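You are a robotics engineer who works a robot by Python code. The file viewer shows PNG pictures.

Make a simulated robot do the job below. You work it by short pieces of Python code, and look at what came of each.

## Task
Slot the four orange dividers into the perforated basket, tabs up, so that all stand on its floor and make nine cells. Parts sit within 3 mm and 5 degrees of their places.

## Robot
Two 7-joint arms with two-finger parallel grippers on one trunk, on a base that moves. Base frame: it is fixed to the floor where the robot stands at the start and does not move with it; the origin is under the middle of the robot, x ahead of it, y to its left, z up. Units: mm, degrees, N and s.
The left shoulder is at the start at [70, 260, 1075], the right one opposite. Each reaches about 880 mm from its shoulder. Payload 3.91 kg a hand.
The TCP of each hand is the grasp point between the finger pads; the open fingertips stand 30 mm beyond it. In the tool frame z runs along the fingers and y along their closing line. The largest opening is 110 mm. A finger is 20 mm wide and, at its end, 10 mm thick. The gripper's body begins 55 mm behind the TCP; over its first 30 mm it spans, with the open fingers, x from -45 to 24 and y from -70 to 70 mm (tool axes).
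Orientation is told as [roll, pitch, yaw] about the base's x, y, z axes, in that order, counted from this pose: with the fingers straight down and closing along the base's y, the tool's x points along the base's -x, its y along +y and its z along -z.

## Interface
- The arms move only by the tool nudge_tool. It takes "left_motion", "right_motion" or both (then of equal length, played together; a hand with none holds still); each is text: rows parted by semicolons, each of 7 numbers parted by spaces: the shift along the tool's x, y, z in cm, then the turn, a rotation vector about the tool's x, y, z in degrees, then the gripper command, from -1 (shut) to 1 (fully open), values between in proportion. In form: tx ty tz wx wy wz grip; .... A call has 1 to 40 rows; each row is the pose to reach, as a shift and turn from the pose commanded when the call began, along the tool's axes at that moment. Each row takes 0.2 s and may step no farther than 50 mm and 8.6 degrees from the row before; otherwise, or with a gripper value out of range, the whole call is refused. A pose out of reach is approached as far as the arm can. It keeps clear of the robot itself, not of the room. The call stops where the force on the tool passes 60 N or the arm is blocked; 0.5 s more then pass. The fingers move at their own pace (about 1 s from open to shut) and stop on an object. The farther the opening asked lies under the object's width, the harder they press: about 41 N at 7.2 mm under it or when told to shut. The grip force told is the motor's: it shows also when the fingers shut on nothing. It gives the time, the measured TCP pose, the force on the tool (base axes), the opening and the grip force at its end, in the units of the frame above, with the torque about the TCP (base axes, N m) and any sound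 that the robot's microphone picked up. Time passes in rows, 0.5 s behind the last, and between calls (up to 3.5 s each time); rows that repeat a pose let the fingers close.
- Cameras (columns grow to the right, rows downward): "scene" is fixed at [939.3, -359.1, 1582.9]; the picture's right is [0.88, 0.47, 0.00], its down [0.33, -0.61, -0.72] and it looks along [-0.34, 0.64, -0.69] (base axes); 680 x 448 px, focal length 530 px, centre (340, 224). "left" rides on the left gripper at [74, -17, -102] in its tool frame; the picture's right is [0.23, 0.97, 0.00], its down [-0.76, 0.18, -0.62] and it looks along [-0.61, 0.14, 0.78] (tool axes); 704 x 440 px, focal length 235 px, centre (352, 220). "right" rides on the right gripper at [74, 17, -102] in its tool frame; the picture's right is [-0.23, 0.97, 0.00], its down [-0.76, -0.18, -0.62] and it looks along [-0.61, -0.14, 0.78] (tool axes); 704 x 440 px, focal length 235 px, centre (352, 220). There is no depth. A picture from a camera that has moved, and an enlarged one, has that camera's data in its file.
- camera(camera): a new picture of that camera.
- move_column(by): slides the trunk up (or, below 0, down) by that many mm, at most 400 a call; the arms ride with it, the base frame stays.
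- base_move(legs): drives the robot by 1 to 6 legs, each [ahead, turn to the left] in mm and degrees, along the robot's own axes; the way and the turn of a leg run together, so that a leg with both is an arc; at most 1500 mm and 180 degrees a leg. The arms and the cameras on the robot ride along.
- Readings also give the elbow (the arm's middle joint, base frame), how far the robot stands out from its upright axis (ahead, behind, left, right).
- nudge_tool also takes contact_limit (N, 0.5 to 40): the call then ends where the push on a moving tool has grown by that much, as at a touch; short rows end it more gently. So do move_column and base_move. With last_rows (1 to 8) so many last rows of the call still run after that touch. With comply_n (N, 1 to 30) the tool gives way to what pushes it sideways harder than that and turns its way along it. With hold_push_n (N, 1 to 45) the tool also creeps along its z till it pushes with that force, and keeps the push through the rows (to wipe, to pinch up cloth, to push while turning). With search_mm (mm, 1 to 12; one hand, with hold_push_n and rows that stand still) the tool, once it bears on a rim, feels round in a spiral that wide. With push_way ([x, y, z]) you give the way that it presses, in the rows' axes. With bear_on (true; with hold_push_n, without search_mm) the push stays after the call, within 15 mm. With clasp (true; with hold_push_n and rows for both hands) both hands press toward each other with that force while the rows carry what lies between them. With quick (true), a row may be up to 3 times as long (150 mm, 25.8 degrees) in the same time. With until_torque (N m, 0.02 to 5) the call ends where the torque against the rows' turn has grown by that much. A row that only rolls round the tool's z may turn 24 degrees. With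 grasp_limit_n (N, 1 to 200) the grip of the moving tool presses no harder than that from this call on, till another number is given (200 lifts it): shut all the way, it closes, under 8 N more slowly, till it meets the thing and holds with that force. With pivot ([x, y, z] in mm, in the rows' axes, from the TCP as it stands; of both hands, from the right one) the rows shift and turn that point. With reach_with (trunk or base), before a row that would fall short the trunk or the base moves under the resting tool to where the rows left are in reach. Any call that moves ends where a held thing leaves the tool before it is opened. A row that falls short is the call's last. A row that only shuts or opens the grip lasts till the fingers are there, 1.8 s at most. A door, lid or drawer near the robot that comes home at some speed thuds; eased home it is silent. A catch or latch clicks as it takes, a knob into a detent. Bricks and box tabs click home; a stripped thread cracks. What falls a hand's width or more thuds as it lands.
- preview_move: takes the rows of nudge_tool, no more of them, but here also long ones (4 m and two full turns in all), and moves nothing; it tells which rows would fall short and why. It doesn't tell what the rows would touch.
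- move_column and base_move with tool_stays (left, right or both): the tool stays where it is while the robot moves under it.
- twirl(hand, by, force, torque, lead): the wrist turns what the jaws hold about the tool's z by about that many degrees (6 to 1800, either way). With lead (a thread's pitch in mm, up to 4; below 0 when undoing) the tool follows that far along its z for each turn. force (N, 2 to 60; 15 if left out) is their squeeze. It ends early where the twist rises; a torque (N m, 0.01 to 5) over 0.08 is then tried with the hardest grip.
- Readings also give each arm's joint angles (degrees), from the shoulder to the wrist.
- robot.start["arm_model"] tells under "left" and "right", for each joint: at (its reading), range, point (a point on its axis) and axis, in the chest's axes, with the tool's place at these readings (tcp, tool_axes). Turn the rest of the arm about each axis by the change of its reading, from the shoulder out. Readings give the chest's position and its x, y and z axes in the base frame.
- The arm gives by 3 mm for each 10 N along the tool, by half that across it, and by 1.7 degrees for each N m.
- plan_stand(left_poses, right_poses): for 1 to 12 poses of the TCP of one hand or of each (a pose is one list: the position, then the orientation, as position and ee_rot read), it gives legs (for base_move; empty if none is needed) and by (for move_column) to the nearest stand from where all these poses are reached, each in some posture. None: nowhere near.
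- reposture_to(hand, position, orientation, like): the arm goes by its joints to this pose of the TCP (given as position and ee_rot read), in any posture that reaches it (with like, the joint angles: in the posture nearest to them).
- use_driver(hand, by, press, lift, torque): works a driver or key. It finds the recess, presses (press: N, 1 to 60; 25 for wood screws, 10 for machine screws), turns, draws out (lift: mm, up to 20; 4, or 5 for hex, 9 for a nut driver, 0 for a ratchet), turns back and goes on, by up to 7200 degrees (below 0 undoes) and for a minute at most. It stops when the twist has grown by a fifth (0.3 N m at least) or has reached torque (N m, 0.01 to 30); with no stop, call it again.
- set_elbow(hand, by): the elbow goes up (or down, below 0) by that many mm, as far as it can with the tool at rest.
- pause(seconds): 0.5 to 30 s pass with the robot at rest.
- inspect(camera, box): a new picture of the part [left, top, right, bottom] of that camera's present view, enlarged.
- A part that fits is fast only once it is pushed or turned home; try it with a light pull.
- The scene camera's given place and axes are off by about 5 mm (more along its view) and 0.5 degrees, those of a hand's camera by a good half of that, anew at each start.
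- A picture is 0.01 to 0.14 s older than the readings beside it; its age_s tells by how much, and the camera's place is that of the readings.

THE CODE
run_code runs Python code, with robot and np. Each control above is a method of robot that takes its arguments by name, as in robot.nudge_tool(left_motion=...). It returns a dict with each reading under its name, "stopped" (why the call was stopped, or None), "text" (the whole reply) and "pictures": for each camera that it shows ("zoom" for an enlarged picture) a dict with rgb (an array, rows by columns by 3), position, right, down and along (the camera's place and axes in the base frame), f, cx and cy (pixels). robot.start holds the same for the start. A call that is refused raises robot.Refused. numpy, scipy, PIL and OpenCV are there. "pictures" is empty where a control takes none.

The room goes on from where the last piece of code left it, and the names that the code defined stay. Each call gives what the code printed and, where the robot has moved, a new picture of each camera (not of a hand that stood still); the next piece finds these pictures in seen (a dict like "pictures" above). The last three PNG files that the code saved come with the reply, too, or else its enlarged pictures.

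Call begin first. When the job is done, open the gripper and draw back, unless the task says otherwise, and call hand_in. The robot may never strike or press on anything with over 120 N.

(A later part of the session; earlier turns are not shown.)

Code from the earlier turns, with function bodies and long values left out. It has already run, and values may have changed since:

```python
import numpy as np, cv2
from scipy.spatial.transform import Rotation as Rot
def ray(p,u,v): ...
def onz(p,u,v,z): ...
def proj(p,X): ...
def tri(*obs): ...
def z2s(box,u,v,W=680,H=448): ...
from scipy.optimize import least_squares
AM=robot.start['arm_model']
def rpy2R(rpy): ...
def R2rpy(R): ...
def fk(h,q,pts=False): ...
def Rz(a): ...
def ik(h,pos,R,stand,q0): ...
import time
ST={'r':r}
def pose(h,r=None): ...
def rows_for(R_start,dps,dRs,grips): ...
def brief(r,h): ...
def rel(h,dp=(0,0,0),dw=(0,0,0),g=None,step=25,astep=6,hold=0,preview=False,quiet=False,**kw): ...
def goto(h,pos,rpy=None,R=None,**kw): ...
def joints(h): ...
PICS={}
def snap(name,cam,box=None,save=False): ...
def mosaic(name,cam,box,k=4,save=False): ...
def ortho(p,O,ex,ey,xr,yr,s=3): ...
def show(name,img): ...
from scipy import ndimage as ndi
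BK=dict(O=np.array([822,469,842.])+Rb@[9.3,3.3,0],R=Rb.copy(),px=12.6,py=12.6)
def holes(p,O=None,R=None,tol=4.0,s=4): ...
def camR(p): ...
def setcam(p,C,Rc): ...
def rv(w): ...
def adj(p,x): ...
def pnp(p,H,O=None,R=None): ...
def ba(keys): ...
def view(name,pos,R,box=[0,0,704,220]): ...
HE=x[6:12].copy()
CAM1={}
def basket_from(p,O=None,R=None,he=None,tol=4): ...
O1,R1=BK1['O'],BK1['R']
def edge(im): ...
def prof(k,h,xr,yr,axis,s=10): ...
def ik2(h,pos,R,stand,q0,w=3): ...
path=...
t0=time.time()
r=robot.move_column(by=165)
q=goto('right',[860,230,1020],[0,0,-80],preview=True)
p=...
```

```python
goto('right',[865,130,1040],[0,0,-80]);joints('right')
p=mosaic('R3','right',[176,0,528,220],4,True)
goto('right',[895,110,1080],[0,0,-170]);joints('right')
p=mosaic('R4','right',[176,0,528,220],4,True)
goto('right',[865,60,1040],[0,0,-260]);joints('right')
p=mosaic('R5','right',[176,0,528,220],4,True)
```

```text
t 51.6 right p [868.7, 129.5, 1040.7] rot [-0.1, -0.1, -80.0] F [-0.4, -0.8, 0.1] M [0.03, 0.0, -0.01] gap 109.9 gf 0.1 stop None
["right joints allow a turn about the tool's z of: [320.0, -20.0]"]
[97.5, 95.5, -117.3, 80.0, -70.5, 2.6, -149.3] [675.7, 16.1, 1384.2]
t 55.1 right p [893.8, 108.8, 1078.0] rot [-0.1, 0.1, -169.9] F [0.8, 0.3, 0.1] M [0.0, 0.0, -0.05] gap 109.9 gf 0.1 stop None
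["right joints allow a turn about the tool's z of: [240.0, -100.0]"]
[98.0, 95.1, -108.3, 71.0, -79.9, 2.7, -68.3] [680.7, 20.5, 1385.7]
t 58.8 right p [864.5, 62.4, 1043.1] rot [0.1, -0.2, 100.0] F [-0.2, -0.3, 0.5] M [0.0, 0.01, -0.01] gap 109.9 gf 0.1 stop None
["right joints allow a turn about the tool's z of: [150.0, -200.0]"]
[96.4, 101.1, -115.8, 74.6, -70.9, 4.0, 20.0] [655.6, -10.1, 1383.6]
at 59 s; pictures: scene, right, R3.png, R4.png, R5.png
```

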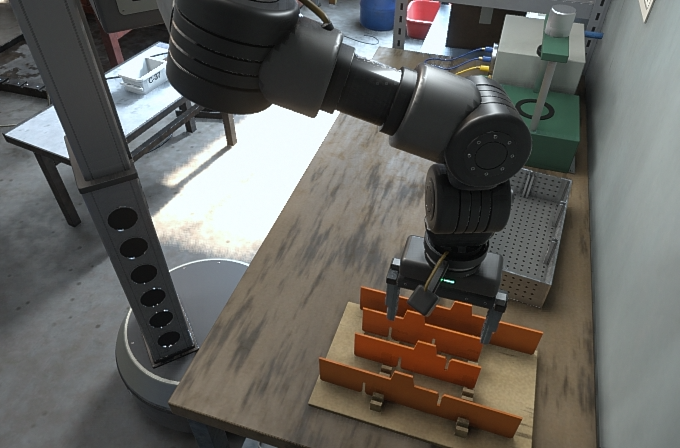

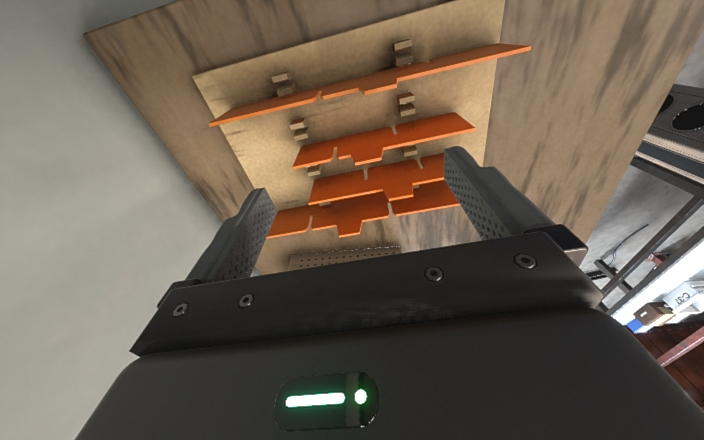

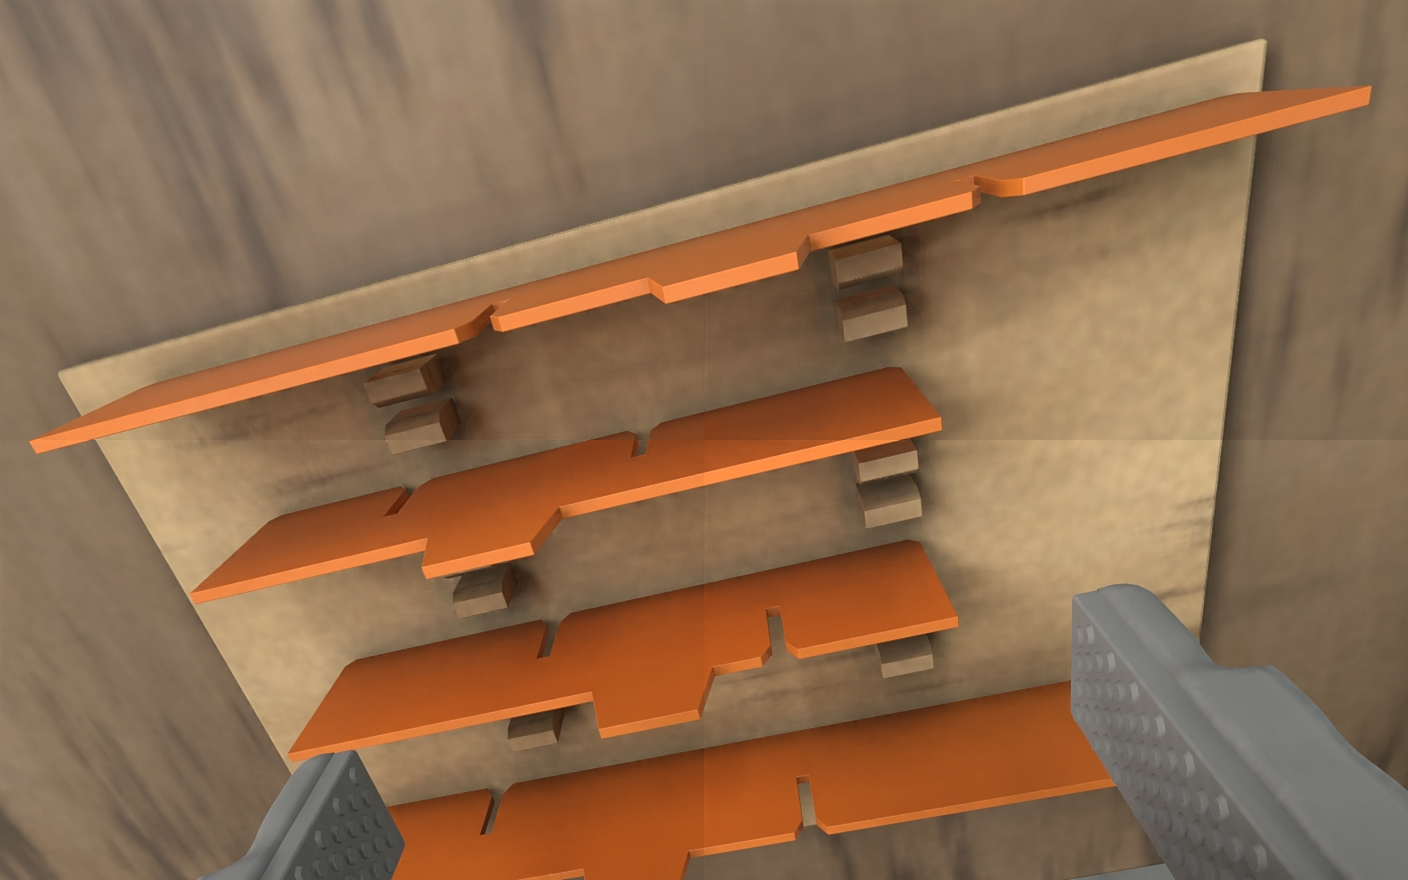

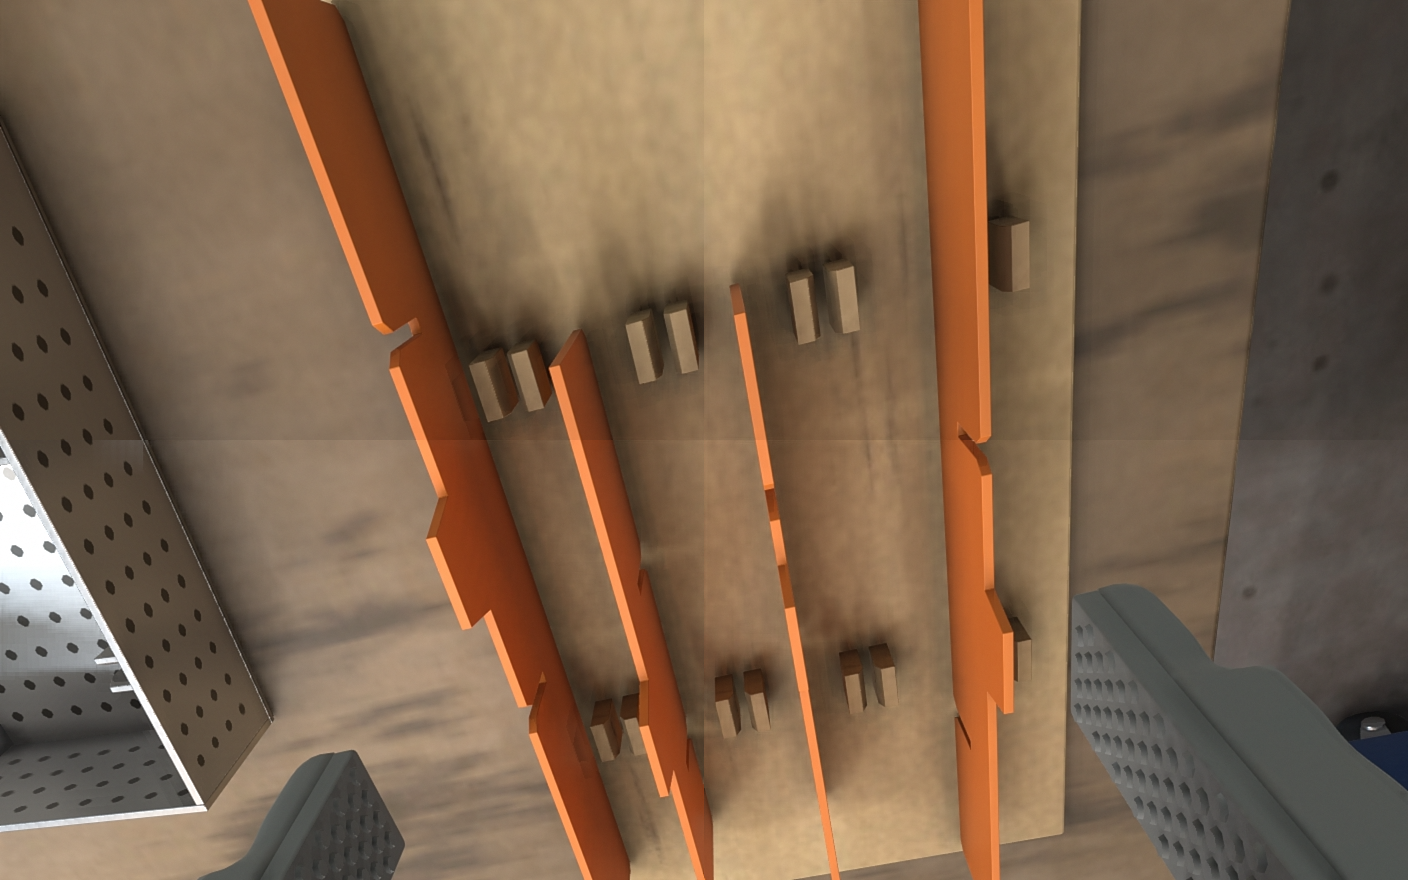

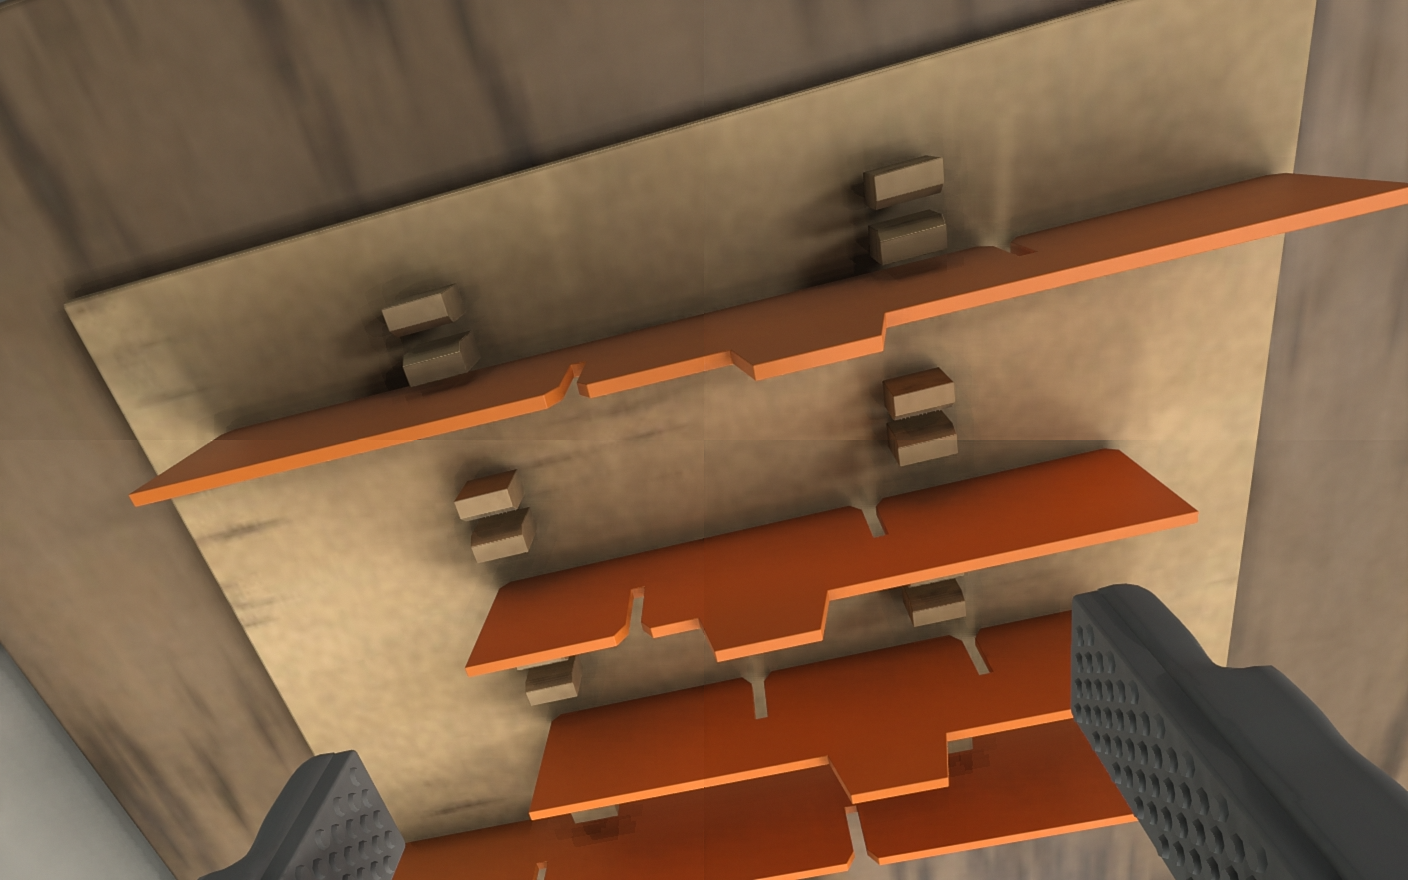

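```python
C={k:adj(PICS[k],HE) for k in ['R2','R3','R4','R5']}
def T(n,**kw):
    X,e=tri(*[(C[k],*uv) for k,uv in kw.items()]);print(n,X,[list(map(float,a)) for a in e]);return X
T('L1 tab +x',R3=(797,255),R4=(428,540),R2=(1548,768))
T('L1 tab -x',R3=(664,290),R4=(464,629),R2=(1442,786))
T('L1 end +x',R3=(1371,86),R2=(2004,632))
T('L1 end -x',R3=(30,441),R2=(908,840))
T('L1 bot +x',R3=(1240,95),R2=(1890,548))
T('S1 end +x',R3=(941,418),R4=(550,368),R5=(532,819))
T('S1 tab +x',R3=(531,543),R4=(639,683),R5=(853,804))
T('S1 tab -x',R3=(423,567),R4=(660,797),R5=(948,786))
T('S2 end +x',R3=(958,617),R4=(732,290),R5=(468,676))
T('S2 end -x',R3=(288,753),R5=(1197,521))
T('S2 tab +x',R3=(698,711),R5=(718,661))
T('S2 tab -x',R3=(600,730),R5=(822,640))
T('S2 bot +x',R3=(910,541),R5=(509,581))
T('L2 tab +x',R4=(1012,628),R5=(754,367))
T('L2 tab -x',R4=(1013,712),R5=(882,337))
T('board corner',R3=(1265,40),R2=(1928,510))
T('block',R3=(921,515),R4=(698,369),R5=(526,683))
```

```text
L1 tab +x [887.13 184.52 932.25] [[-4.8, -1.6], [-0.0, -1.5], [2.4, 1.3]]
L1 tab -x [862.04 180.33 931.79] [[-4.2, -2.1], [0.1, -1.7], [1.6, 1.5]]
L1 end +x [997.09 202.8  908.66] [[-5.8, 1.5], [4.5, -0.0]]
L1 end -x [712.78 155.36 909.03] [[-2.1, 0.3], [1.6, -0.5]]
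L1 bot +x [996.33 202.13 848.95] [[-15.5, 3.0], [12.6, -0.3]]
S1 end +x [922.02 149.33 909.6 ] [[-2.9, -0.2], [1.4, -2.3], [-0.4, 1.6]]
S1 tab +x [831.46 134.   925.81] [[12.3, -11.3], [1.1, 24.3], [-13.2, -9.6]]
S1 tab -x [803.44 129.54 931.66] [[-2.9, 0.1], [1.4, -2.4], [-0.0, 1.8]]
S2 end +x [933.55 101.58 906.85] [[3.9, -5.6], [2.7, 11.0], [-5.9, -2.0]]
S2 end -x [744.81  69.86 908.7 ] [[-0.7, 0.2], [-0.8, -0.1]]
S2 tab +x [863.71  89.65 931.52] [[-1.6, 0.0], [-1.7, 0.0]]
S2 tab -x [838.55  85.54 931.52] [[-1.4, 0.1], [-1.5, -0.1]]
S2 bot +x [930.17  99.12 846.44] [[-1.1, -0.1], [-1.1, 0.1]]
L2 tab +x [853.33  26.54 930.35] [[-0.1, 0.1], [-0.1, -0.1]]
L2 tab -x [827.81  22.55 931.92] [[0.8, -1.0], [1.3, 1.2]]
board corner [1002.27  212.05  847.57] [[-4.7, 1.3], [3.8, -0.3]]
block [920.51 115.73 887.34] [[-17.5, 18.8], [-14.6, -19.9], [2.3, 2.5]]
at 59 s; pictures: none, as the robot has not moved
```

```python
def grid(im,xr,yr,s,step=10):
    im=im.copy()
    for x in range(int(np.ceil(xr[0]/step))*step,int(xr[1]),step):
        u=int((x-xr[0])*s);cv2.line(im,(u,0),(u,6),(0,255,255),1)
        if x%(2*step)==0: cv2.putText(im,str(x),(u-10,18),cv2.FONT_HERSHEY_SIMPLEX,0.35,(0,255,255),1)
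    for y in range(int(np.ceil(yr[0]/step))*step,int(yr[1]),step):
        v=int((yr[1]-y)*s);cv2.line(im,(0,v),(6,v),(0,255,255),1);cv2.putText(im,str(y),(8,v+4),cv2.FONT_HERSHEY_SIMPLEX,0.35,(0,255,255),1)
    return im
Rk=Rz(9.5);ex,ey=Rk[:,0],Rk[:,1];ez=np.array([0,0,1.])
TAB=dict(L1=np.array([874.6,182.4,0])-1.5*ey,S1=np.array([816.0,131.6,0])-1.5*ey,S2=np.array([851.1,87.6,0])-1.5*ey,L2=np.array([840.6,24.5,0])+1.5*ey)
print({k:v@Rk for k,v in TAB.items()})
# scene camera mosaic of the rack after the hand leaves
goto('right',[850,300,1060],[0,0,-170],quiet=True)
pS=mosaic('SR','scene',[310,280,560,448],4)
ims=[]
for n,k,sg in [('L1','R2',1),('S1','R3',1),('S2','R5',-1),('L2','R3',1)]:
    xr,yr=(-180,180),(840,940)
    ims.append(grid(ortho(C[k],TAB[n]+sg*1.5*ey,ex,ez,xr,yr,3.8),xr,yr,3.8))
show('o',np.vstack(ims))
show('o2',pS['rgb'])
```

```text
{'L1': array([892.71,  34.05,   0.  ]), 'S1': array([826.53,  -6.38,   0.  ]), 'S2': array([853.89, -55.57,   0.  ]), 'L2': array([ 833.12, -113.08,    0.  ])}
at 63 s; pictures: scene, right, o.png, o2.png
```

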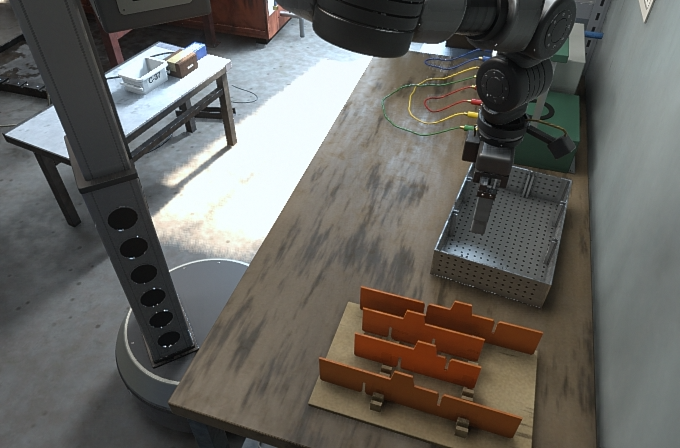

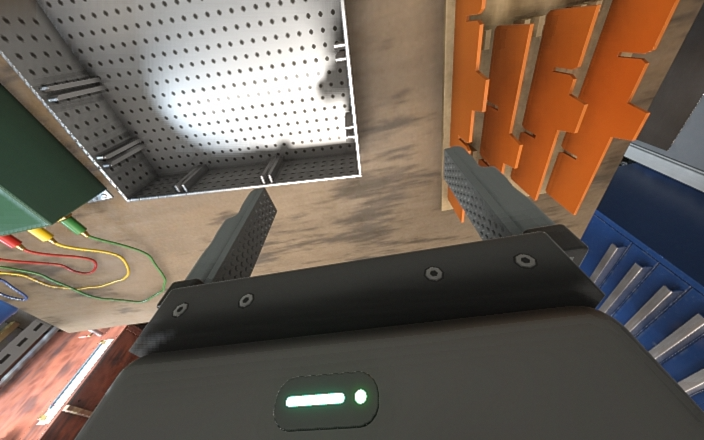

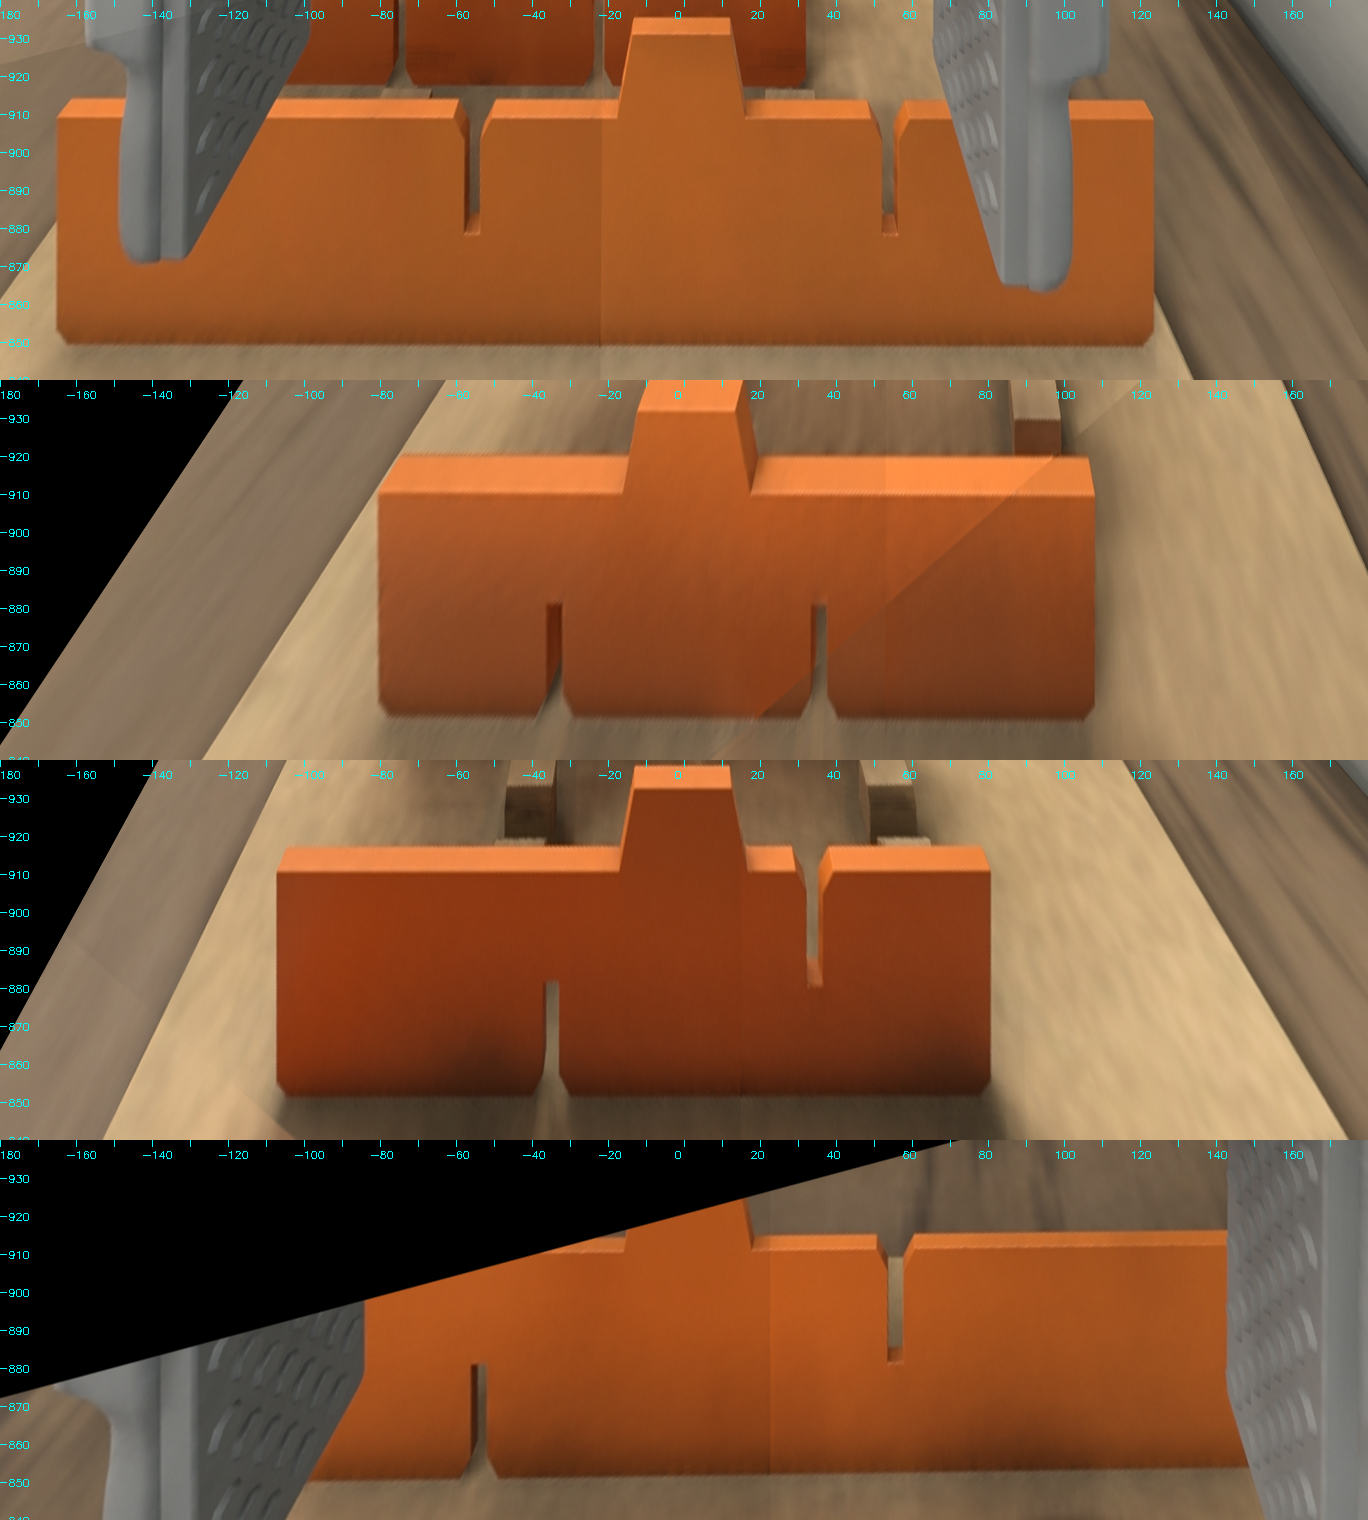

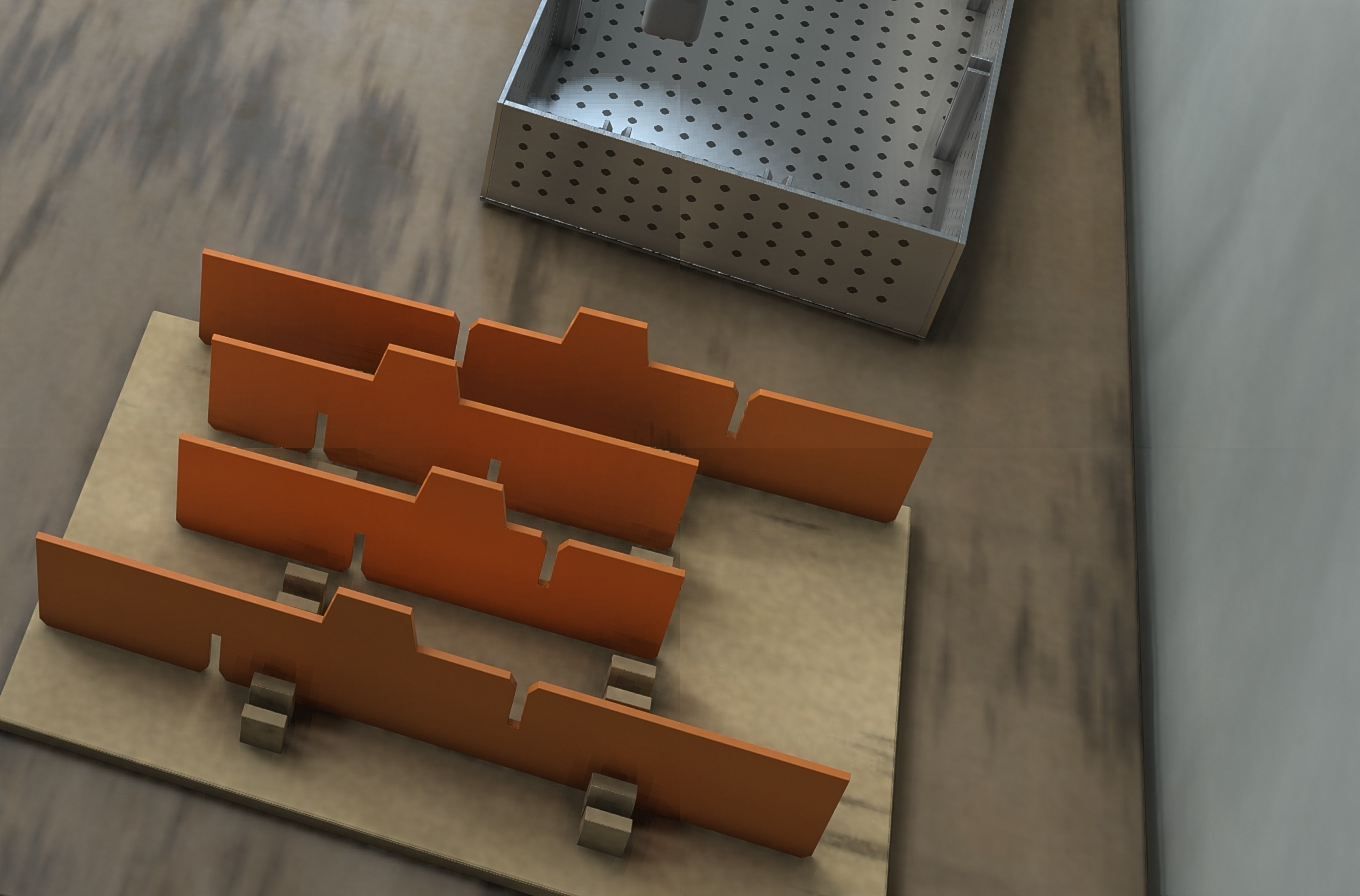

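```python
def G(gap): return gap/55-1
def bpos(X,Y,Z=0): return BK['O']+BK['R']@[X,Y,Z]
def byaw(): return np.degrees(np.arctan2(BK['R'][1,0],BK['R'][0,0]))
def look_basket(name='tmp',cam='right',upd=False,tol=4):
    p=mosaic(name,cam,[0,0,704,220],4)
    O,R,n,e,q=basket_from(p,tol=tol)
    eu=Rot.from_matrix(R).as_euler('xyz',degrees=True);print('basket',O,eu,n,round(e,2))
    if upd: BK.update(O=np.r_[O[:2],BK['O'][2]],R=Rz(eu[2]))
    return O,R,q
goto('right',bpos(-101,20,0)*[1,1,0]+[0,0,975],[0,0,byaw()-90],g=G(30));joints('right')
O,R,q=look_basket()
p,Rt=pose('right');print('tcp in basket',R.T@(p-O))
snap('s','scene',[400,120,600,320],True);
```

```text
t 65.9 right p [781.9, 459.5, 976.4] rot [0.1, -0.1, -86.1] F [-0.1, 0.8, -0.1] M [0.02, 0.02, -0.02] gap 30.0 gf 0.0 stop None
["right joints allow a turn about the tool's z of: [280.0, -80.0]"]
[85.4, 55.1, -118.8, 87.0, -57.5, -1.2, -96.0] [744.9, 268.4, 1367.2]
basket [881.66 447.23 845.93] [0.07 0.   3.89] 220 0.34
tcp in basket [-98.7   19.18 130.44]
at 66 s; pictures: scene, right, s.png
```

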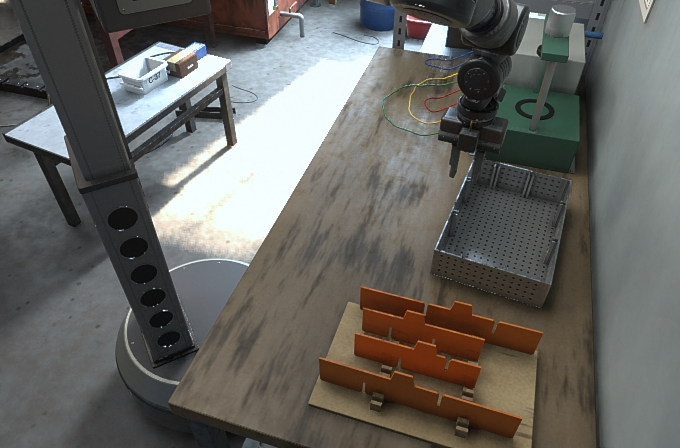

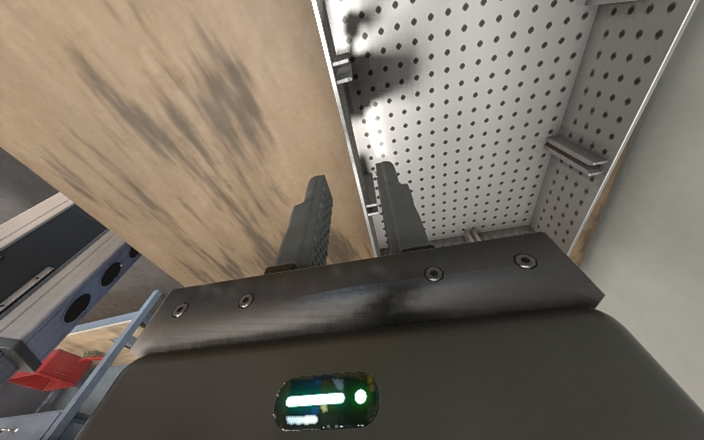

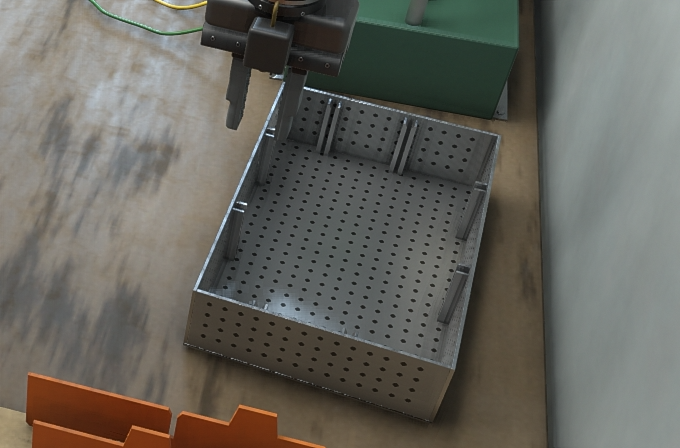

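```python
rel('right',BK['R']@[-2.2,0,0]+[0,0,-54],contact_limit=5)
rel('right',g=-1,hold=3,grasp_limit_n=20)
O,R,q=look_basket()
p,Rt=pose('right');print('tcp in basket',R.T@(p-O))
```

```text
t 68.4 right p [777.6, 459.2, 922.0] rot [0.1, 0.0, -86.3] F [0.1, -0.2, 0.1] M [0.01, -0.02, -0.01] gap 30.0 gf 0.2 stop None
["right joints allow a turn about the tool's z of: [290.0, -80.0]"]
t 70.6 right p [779.9, 459.7, 921.3] rot [0.1, 0.1, -86.4] F [4.5, 1.2, 0.2] M [-0.01, 0.04, 0.03] gap 2.8 gf 20.4 stop None
["right joints allow a turn about the tool's z of: [290.0, -80.0]"]
basket [882.25 446.86 846.1 ] [0.02 0.04 3.78] 180 0.41
tcp in basket [-101.33   19.59   75.13]
at 71 s; pictures: scene, right, 208_zoom.png, 209_zoom.png, 210_zoom.png
```

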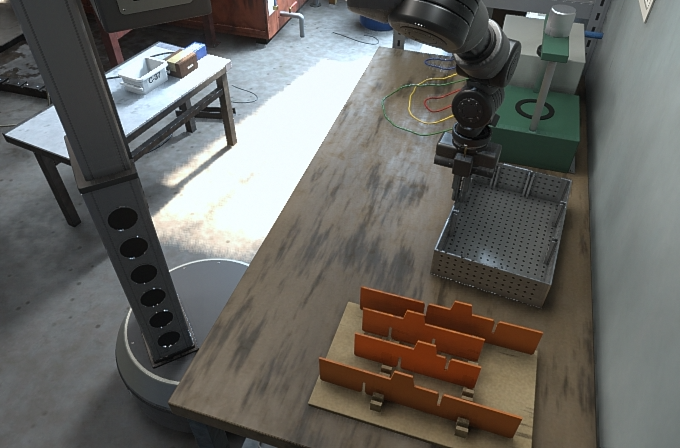

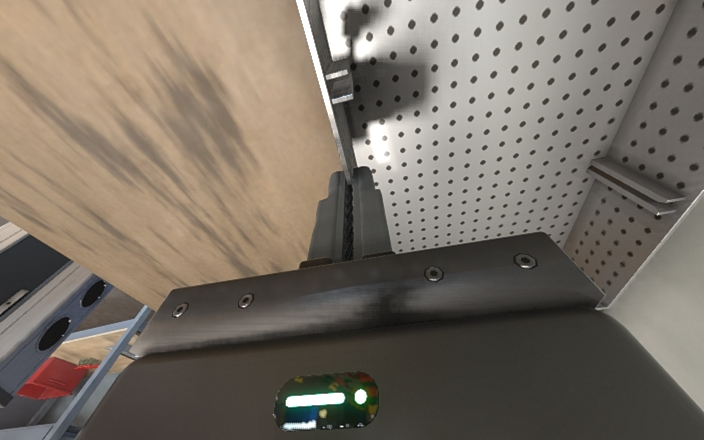

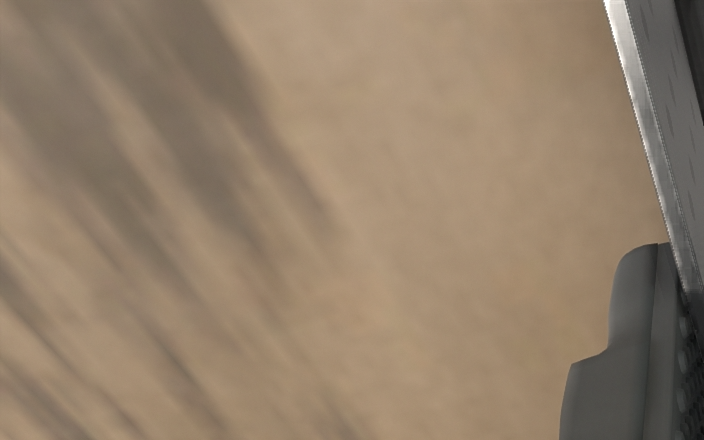

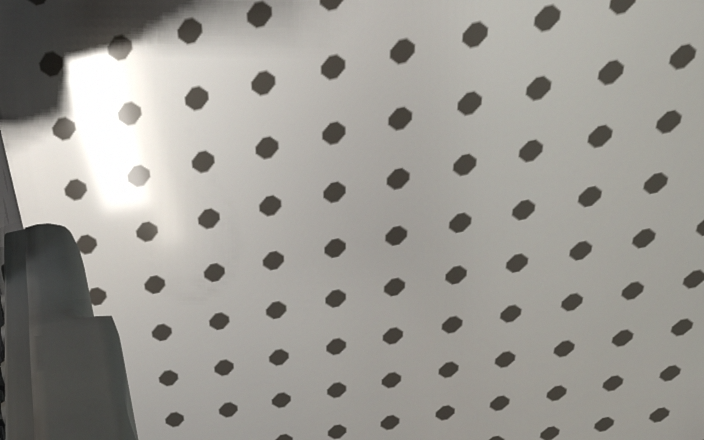

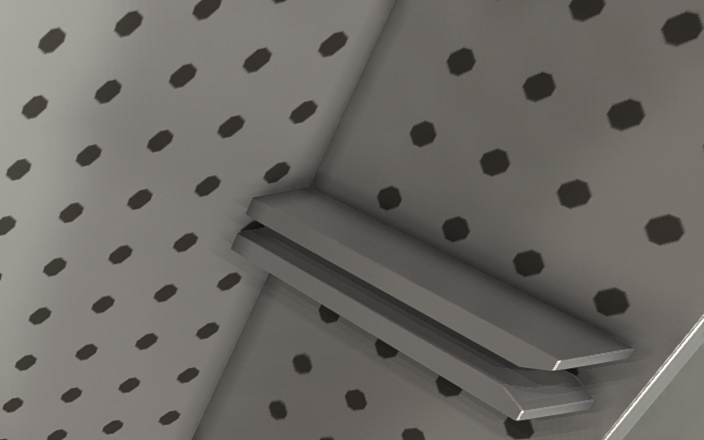

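```python
r=rel('right',[-24.8,13,0],step=3,contact_limit=8)
show('n',np.zeros((8,8,3),np.uint8)) if False else None
```

```text
t 71.9 right p [778.9, 460.0, 921.7] rot [0.1, -0.1, -86.4] F [0.3, -0.5, -0.6] M [0.06, 0.06, -0.04] gap 2.8 gf 21.4 stop stopped in row 4 (right hand): the force on the tool changed by as much as was asked; the commanded pose now lies on the row's line, as far along as the tool got
["right joints allow a turn about the tool's z of: [290.0, -80.0]", "stopped in row 4 (right hand): the force on the tool changed by as much as was asked; the commanded pose now lies on the row's line, as far along as the tool got"]
at 72 s; pictures: scene
```

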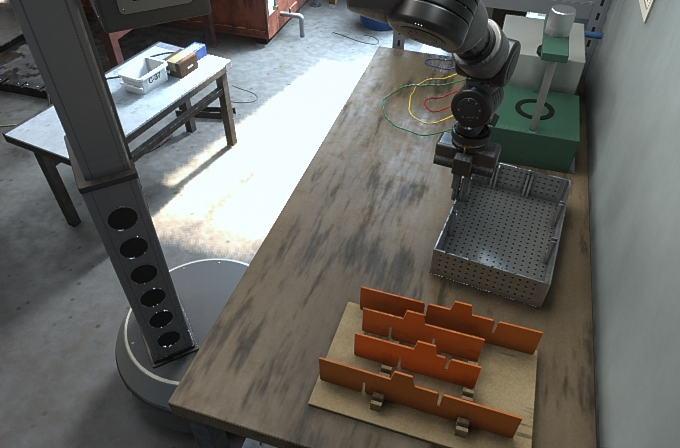

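```python
old=PICS['s'];new=snap('s2','scene',[400,120,600,320])
a=old['rgb'].mean(2).astype(np.float32);b=new['rgb'].mean(2).astype(np.float32)
for nm,(x0,y0,x1,y1) in dict(basket_near=(200,300,440,400),basket_far=(340,120,490,220),box=(400,20,530,110),div=(30,380,300,440)).items():
    w=np.eye(2,3,dtype=np.float32)
    cc,w=cv2.findTransformECC(a[y0:y1,x0:x1],b[y0:y1,x0:x1],w,cv2.MOTION_TRANSLATION);print(nm,w[:,2],cc)
print('mm per px',1100/new['f'])
show('o',np.hstack([old['rgb'],new['rgb']]))
```

```text
basket_near [-1.35 -0.59] 0.9395129123206696
basket_far [-1.22 -0.43] 0.9533121922162295
box [0.02 0.02] 0.9995651901771305
div [ 0.01 -0.01] 0.9993951915541789
mm per px 0.9259259259259259
at 72 s; pictures: o.png
```

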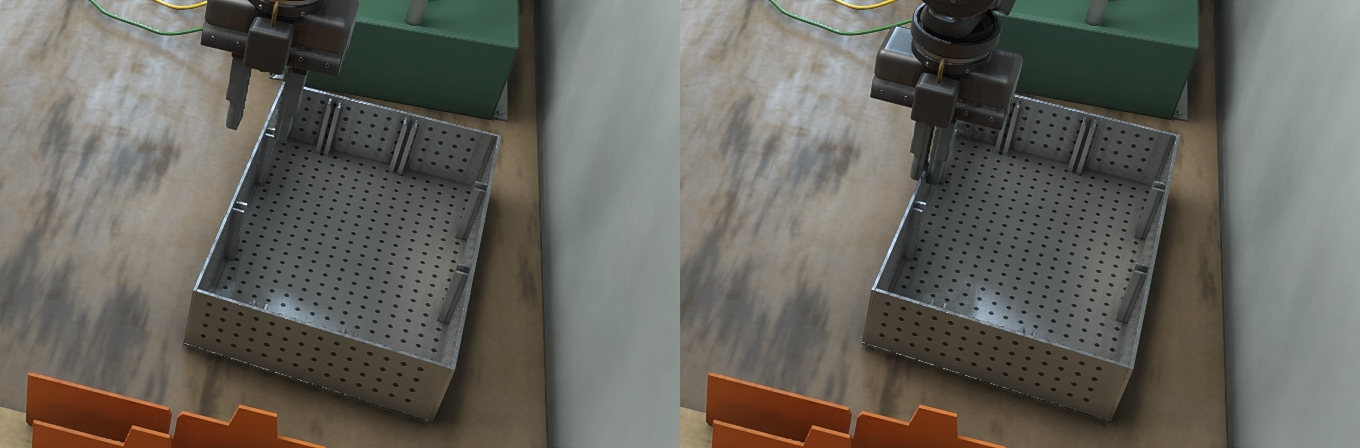

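```python
r=rel('right',[-24,12.5,0],step=3,contact_limit=22,grasp_limit_n=35)
snap('s3','scene',[400,120,600,320],True);
```

```text
t 74.1 right p [759.1, 468.7, 921.5] rot [0.3, -0.5, -86.8] F [13.7, -6.6, 4.0] M [-0.42, 0.16, -0.18] gap 2.8 gf 41.3 stop None
["right joints allow a turn about the tool's z of: [280.0, -90.0]"]
at 74 s; pictures: scene, right, s3.png
```

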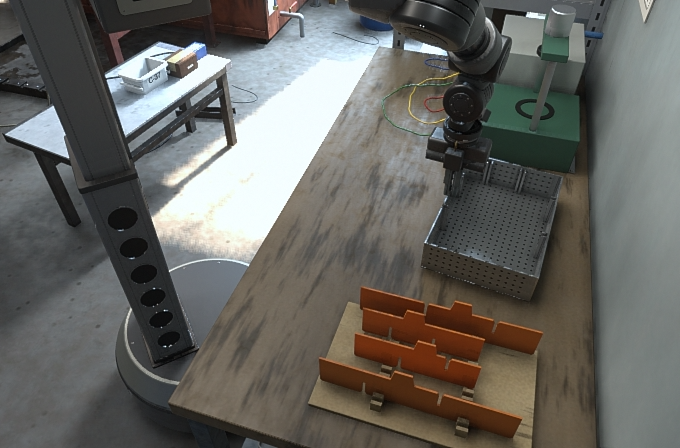

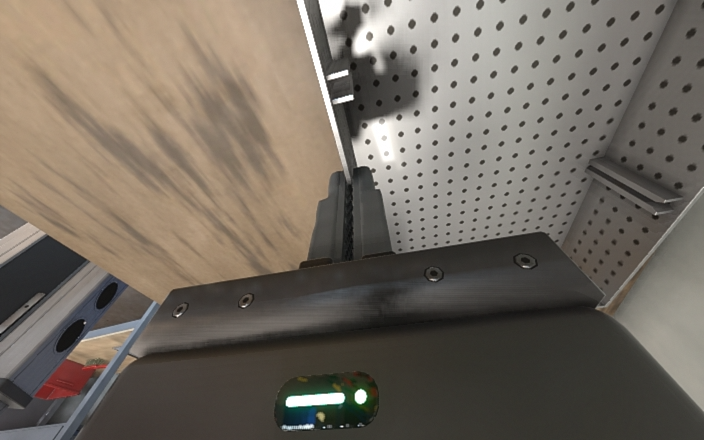

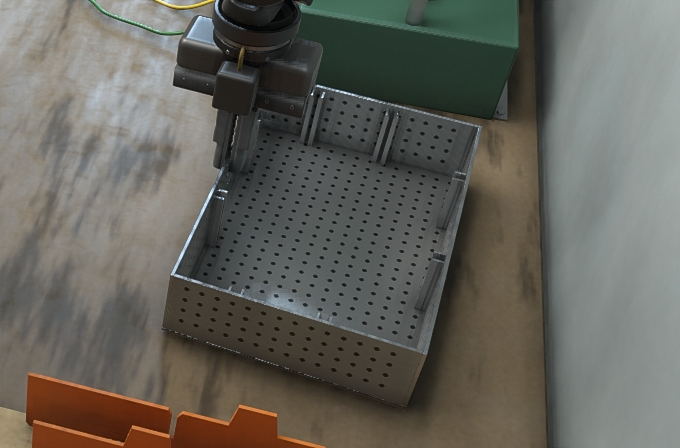

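```python
rel('right',[3.5,-2,0],quiet=True)
rel('right',g=G(24),hold=2)
rel('right',[0,0,110])
BK.update(O=np.array([861.3,455.8,845.8]),R=Rz(3.4))
goto('right',bpos(19,30,0)*[1,1,0]+[0,0,1030],[0,0,byaw()-90],quiet=True)
O,R,q=look_basket(upd=True)
print('from first place',np.linalg.norm((O-O1)[:2]),'from shifted',np.linalg.norm(O[:2]-[882.5,446.8]))
def campose(cam,tgt,up=1,off=14):
    d=np.array(tgt,float)-cam;d/=np.linalg.norm(d)
    s=np.cross(d,[0,0,1]);s/=np.linalg.norm(s);u=np.cross(s,d)*up
    a=np.radians(off);z=d*np.cos(a)+u*np.sin(a);x=u*np.cos(a)-d*np.sin(a);y=np.cross(z,x)
    R=np.c_[x,y,z];return np.array(cam)-R@[74,-17,-102],R
stand=(115,325,55.5,1399)
for up in (1,-1):
  P,Rl=campose(np.array([560,520,1130.]),[860,457,890],up);print(P,R2rpy(Rl))
  for q0 in [ST['r']['left_joint angles'],[40,20,0,70,0,0,0],[60,20,60,70,0,0,0],[60,20,-60,70,0,0,0]]:
    q,e,m=ik2('left',P,Rl,stand,np.array(q0,float));print('  ',q.round(),round(e,1),round(m),(Rz(55.5)@fk('left',q,True)[2][3]+[115,325,1399]).round())
```

```text
t 76.0 right p [759.4, 469.0, 921.4] rot [0.1, -0.5, -86.9] F [-0.6, 0.0, 1.4] M [0.03, 0.04, -0.02] gap 23.8 gf 0.1 stop None
["right joints allow a turn about the tool's z of: [280.0, -80.0]"]
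t 77.4 right p [755.5, 470.8, 1030.4] rot [-0.1, -0.1, -86.5] F [0.2, 0.1, 0.3] M [0.01, -0.01, 0.03] gap 23.8 gf 0.2 stop None
["right joints allow a turn about the tool's z of: [260.0, -90.0]"]
basket [862.64 454.12 845.82] [ 0.08 -0.02  3.12] 238 0.31
from first place 37.89417510740452 from shifted 21.169029482892373
[ 618.13  490.42 1020.85] [  0.    65.94 168.14]
   [ 11. -23. -45.  75. -15. -35. 172.] 17.1 0 [ 127.  505. 1069.]
   [  44.  -13.  -90.   73.   -2.  -29. -131.] 0.0 10 [ 176.  671. 1137.]
   [ 11. -23. -45.  75. -15. -35. 172.] 17.1 0 [ 127.  505. 1069.]
   [  44.  -13.  -90.   73.   -2.  -29. -131.] 0.0 10 [ 176.  671. 1137.]
[ 681.98  511.75 1095.06] [ -0.   -37.94 -11.86]
   [ 69. -23. -84.  62. -46. -28.  85.] 46.4 0 [ 264.  689. 1280.]
   [ 69. -23. -84.  62. -46. -28.  85.] 46.4 0 [ 264.  689. 1280.]
   [ 69. -23. -84.  62. -46. -28.  85.] 46.4 0 [ 264.  689. 1280.]
   [ 69. -23. -84.  62. -46. -28.  85.] 46.4 0 [ 264.  689. 1280.]
at 79 s; pictures: scene, right, 227_zoom.png, 228_zoom.png, 229_zoom.png
```

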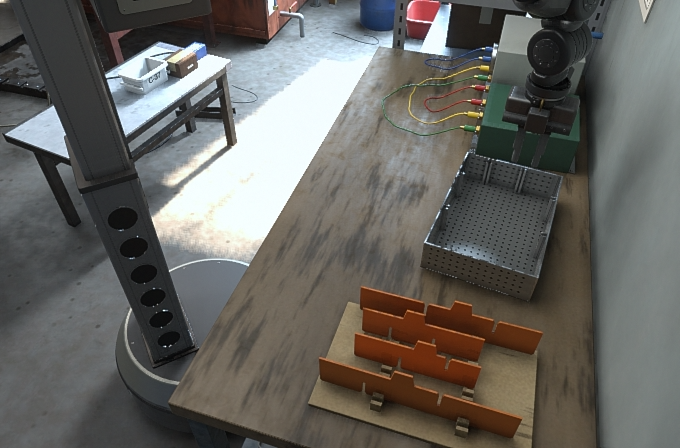

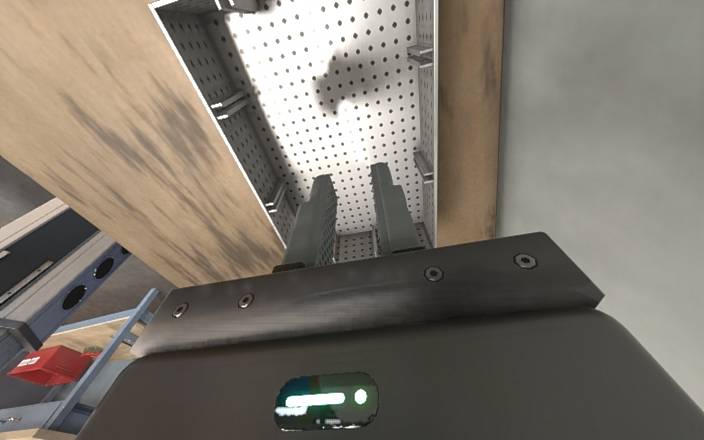

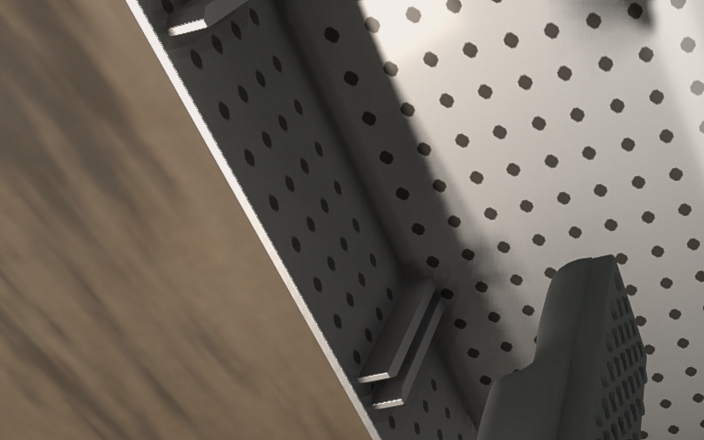

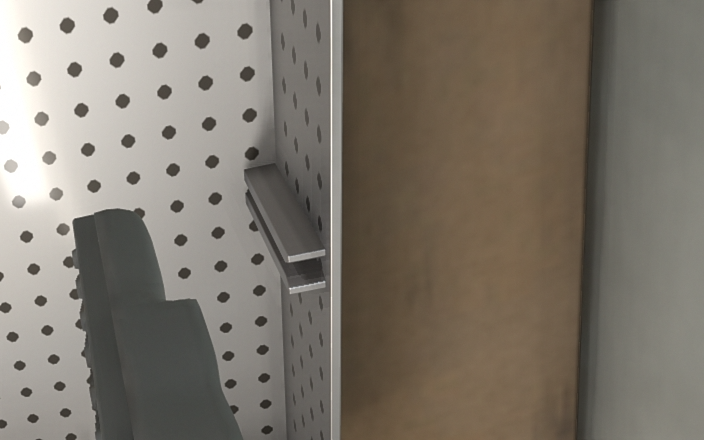

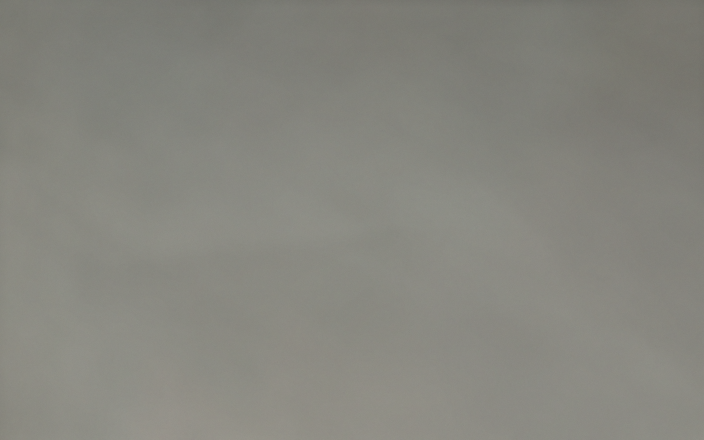

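```python
for cam,up in [([500,640,1150],-1),([500,640,1120],1)]:
  P,Rl=campose(np.array(cam,float),[860,457,890],up);print(P,R2rpy(Rl))
  for q0 in [ST['r']['left_joint angles'],[40,20,0,70,0,0,0]]:
    q,e,m=ik2('left',P,Rl,stand,np.array(q0,float));print('  ',q.round(),round(e,1),round(m),(Rz(55.5)@fk('left',q,True)[2][3]+[115,325,1399]).round())
  goto('left',P,R=Rl,preview=True)
```

```text
[ 618.04  599.06 1126.36] [  0.   -43.23 -26.95]
   [ 81. -13. -92.  68. -43.  -5.  83.] 0.0 10 [ 235.  761. 1339.]
   [ 80. -13. -91.  68. -44.  -5.  82.] 0.0 10 [ 235.  761. 1337.]
every row is in reach
[ 562.04  589.39 1021.21] [  0.    74.34 153.05]
   [ 19. -22.  -9.  67. -62. -32. 172.] 0.1 1 [ 143.  563. 1080.]
   [  50.    3.  -89.   76.   -8.    1. -131.] 0.0 26 [ 113.  763. 1154.]
left hand would fall short: row 9, 10, 11, 12, 13, 14, 15, 16, 17, 18, 19, 20, 21, 22, 23, 24, 25, 26, 27, 28, 29, 30 (row 9: joint 5, 7 at its end (1 is at the shoulder); short by 19.0 mm and 3.0 degrees; another posture of the arm reaches the last pose; with reach_with the robot looks for a place from which the rows are in reach)
at 79 s; pictures: scene
```

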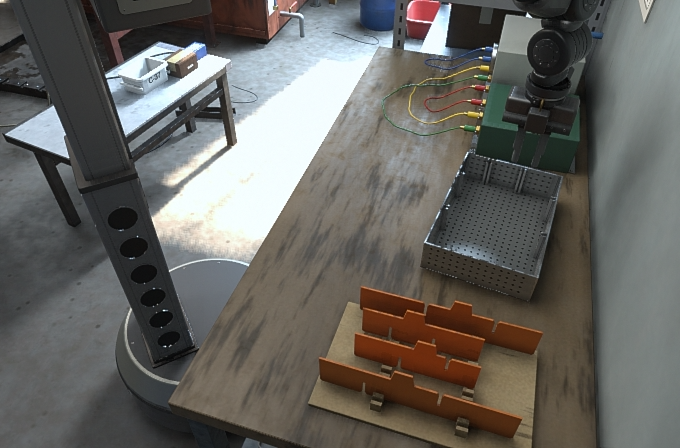

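```python
P,Rl=campose(np.array([500,640,1150.]),[860,457,890],-1)
goto('left',P,R=Rl,step=30);joints('left')
goto('right',[870,300,1030],[0,0,-140],quiet=True)
goto('right',TAB['L1']+[0,0,1010],[0,0,-170.5],g=G(26));joints('right')
p=mosaic('g1','right',[176,0,528,220],4,True)
```

```text
t 84.4 left p [617.1, 599.0, 1126.9] rot [-0.1, -43.1, -26.9] F [-0.5, -0.6, 0.0] M [-0.02, 0.02, -0.01] gap 109.9 gf 0.0 stop None
["left joints allow a turn about the tool's z of: [290.0, -120.0]"]
[94.7, -16.6, -118.7, 71.6, -19.8, 4.7, 104.8] [251.3, 746.8, 1415.8]
t 88.9 right p [875.3, 183.1, 1011.9] rot [-0.2, -0.1, -170.3] F [0.3, -1.2, -0.5] M [0.01, -0.02, 0.02] gap 25.7 gf 0.1 stop None
["right joints allow a turn about the tool's z of: [220.0, -120.0]"]
[86.9, 88.1, -113.8, 79.7, -63.4, 4.6, -51.4] [704.1, 53.4, 1379.3]
at 89 s; pictures: scene, right, left, g1.png
```

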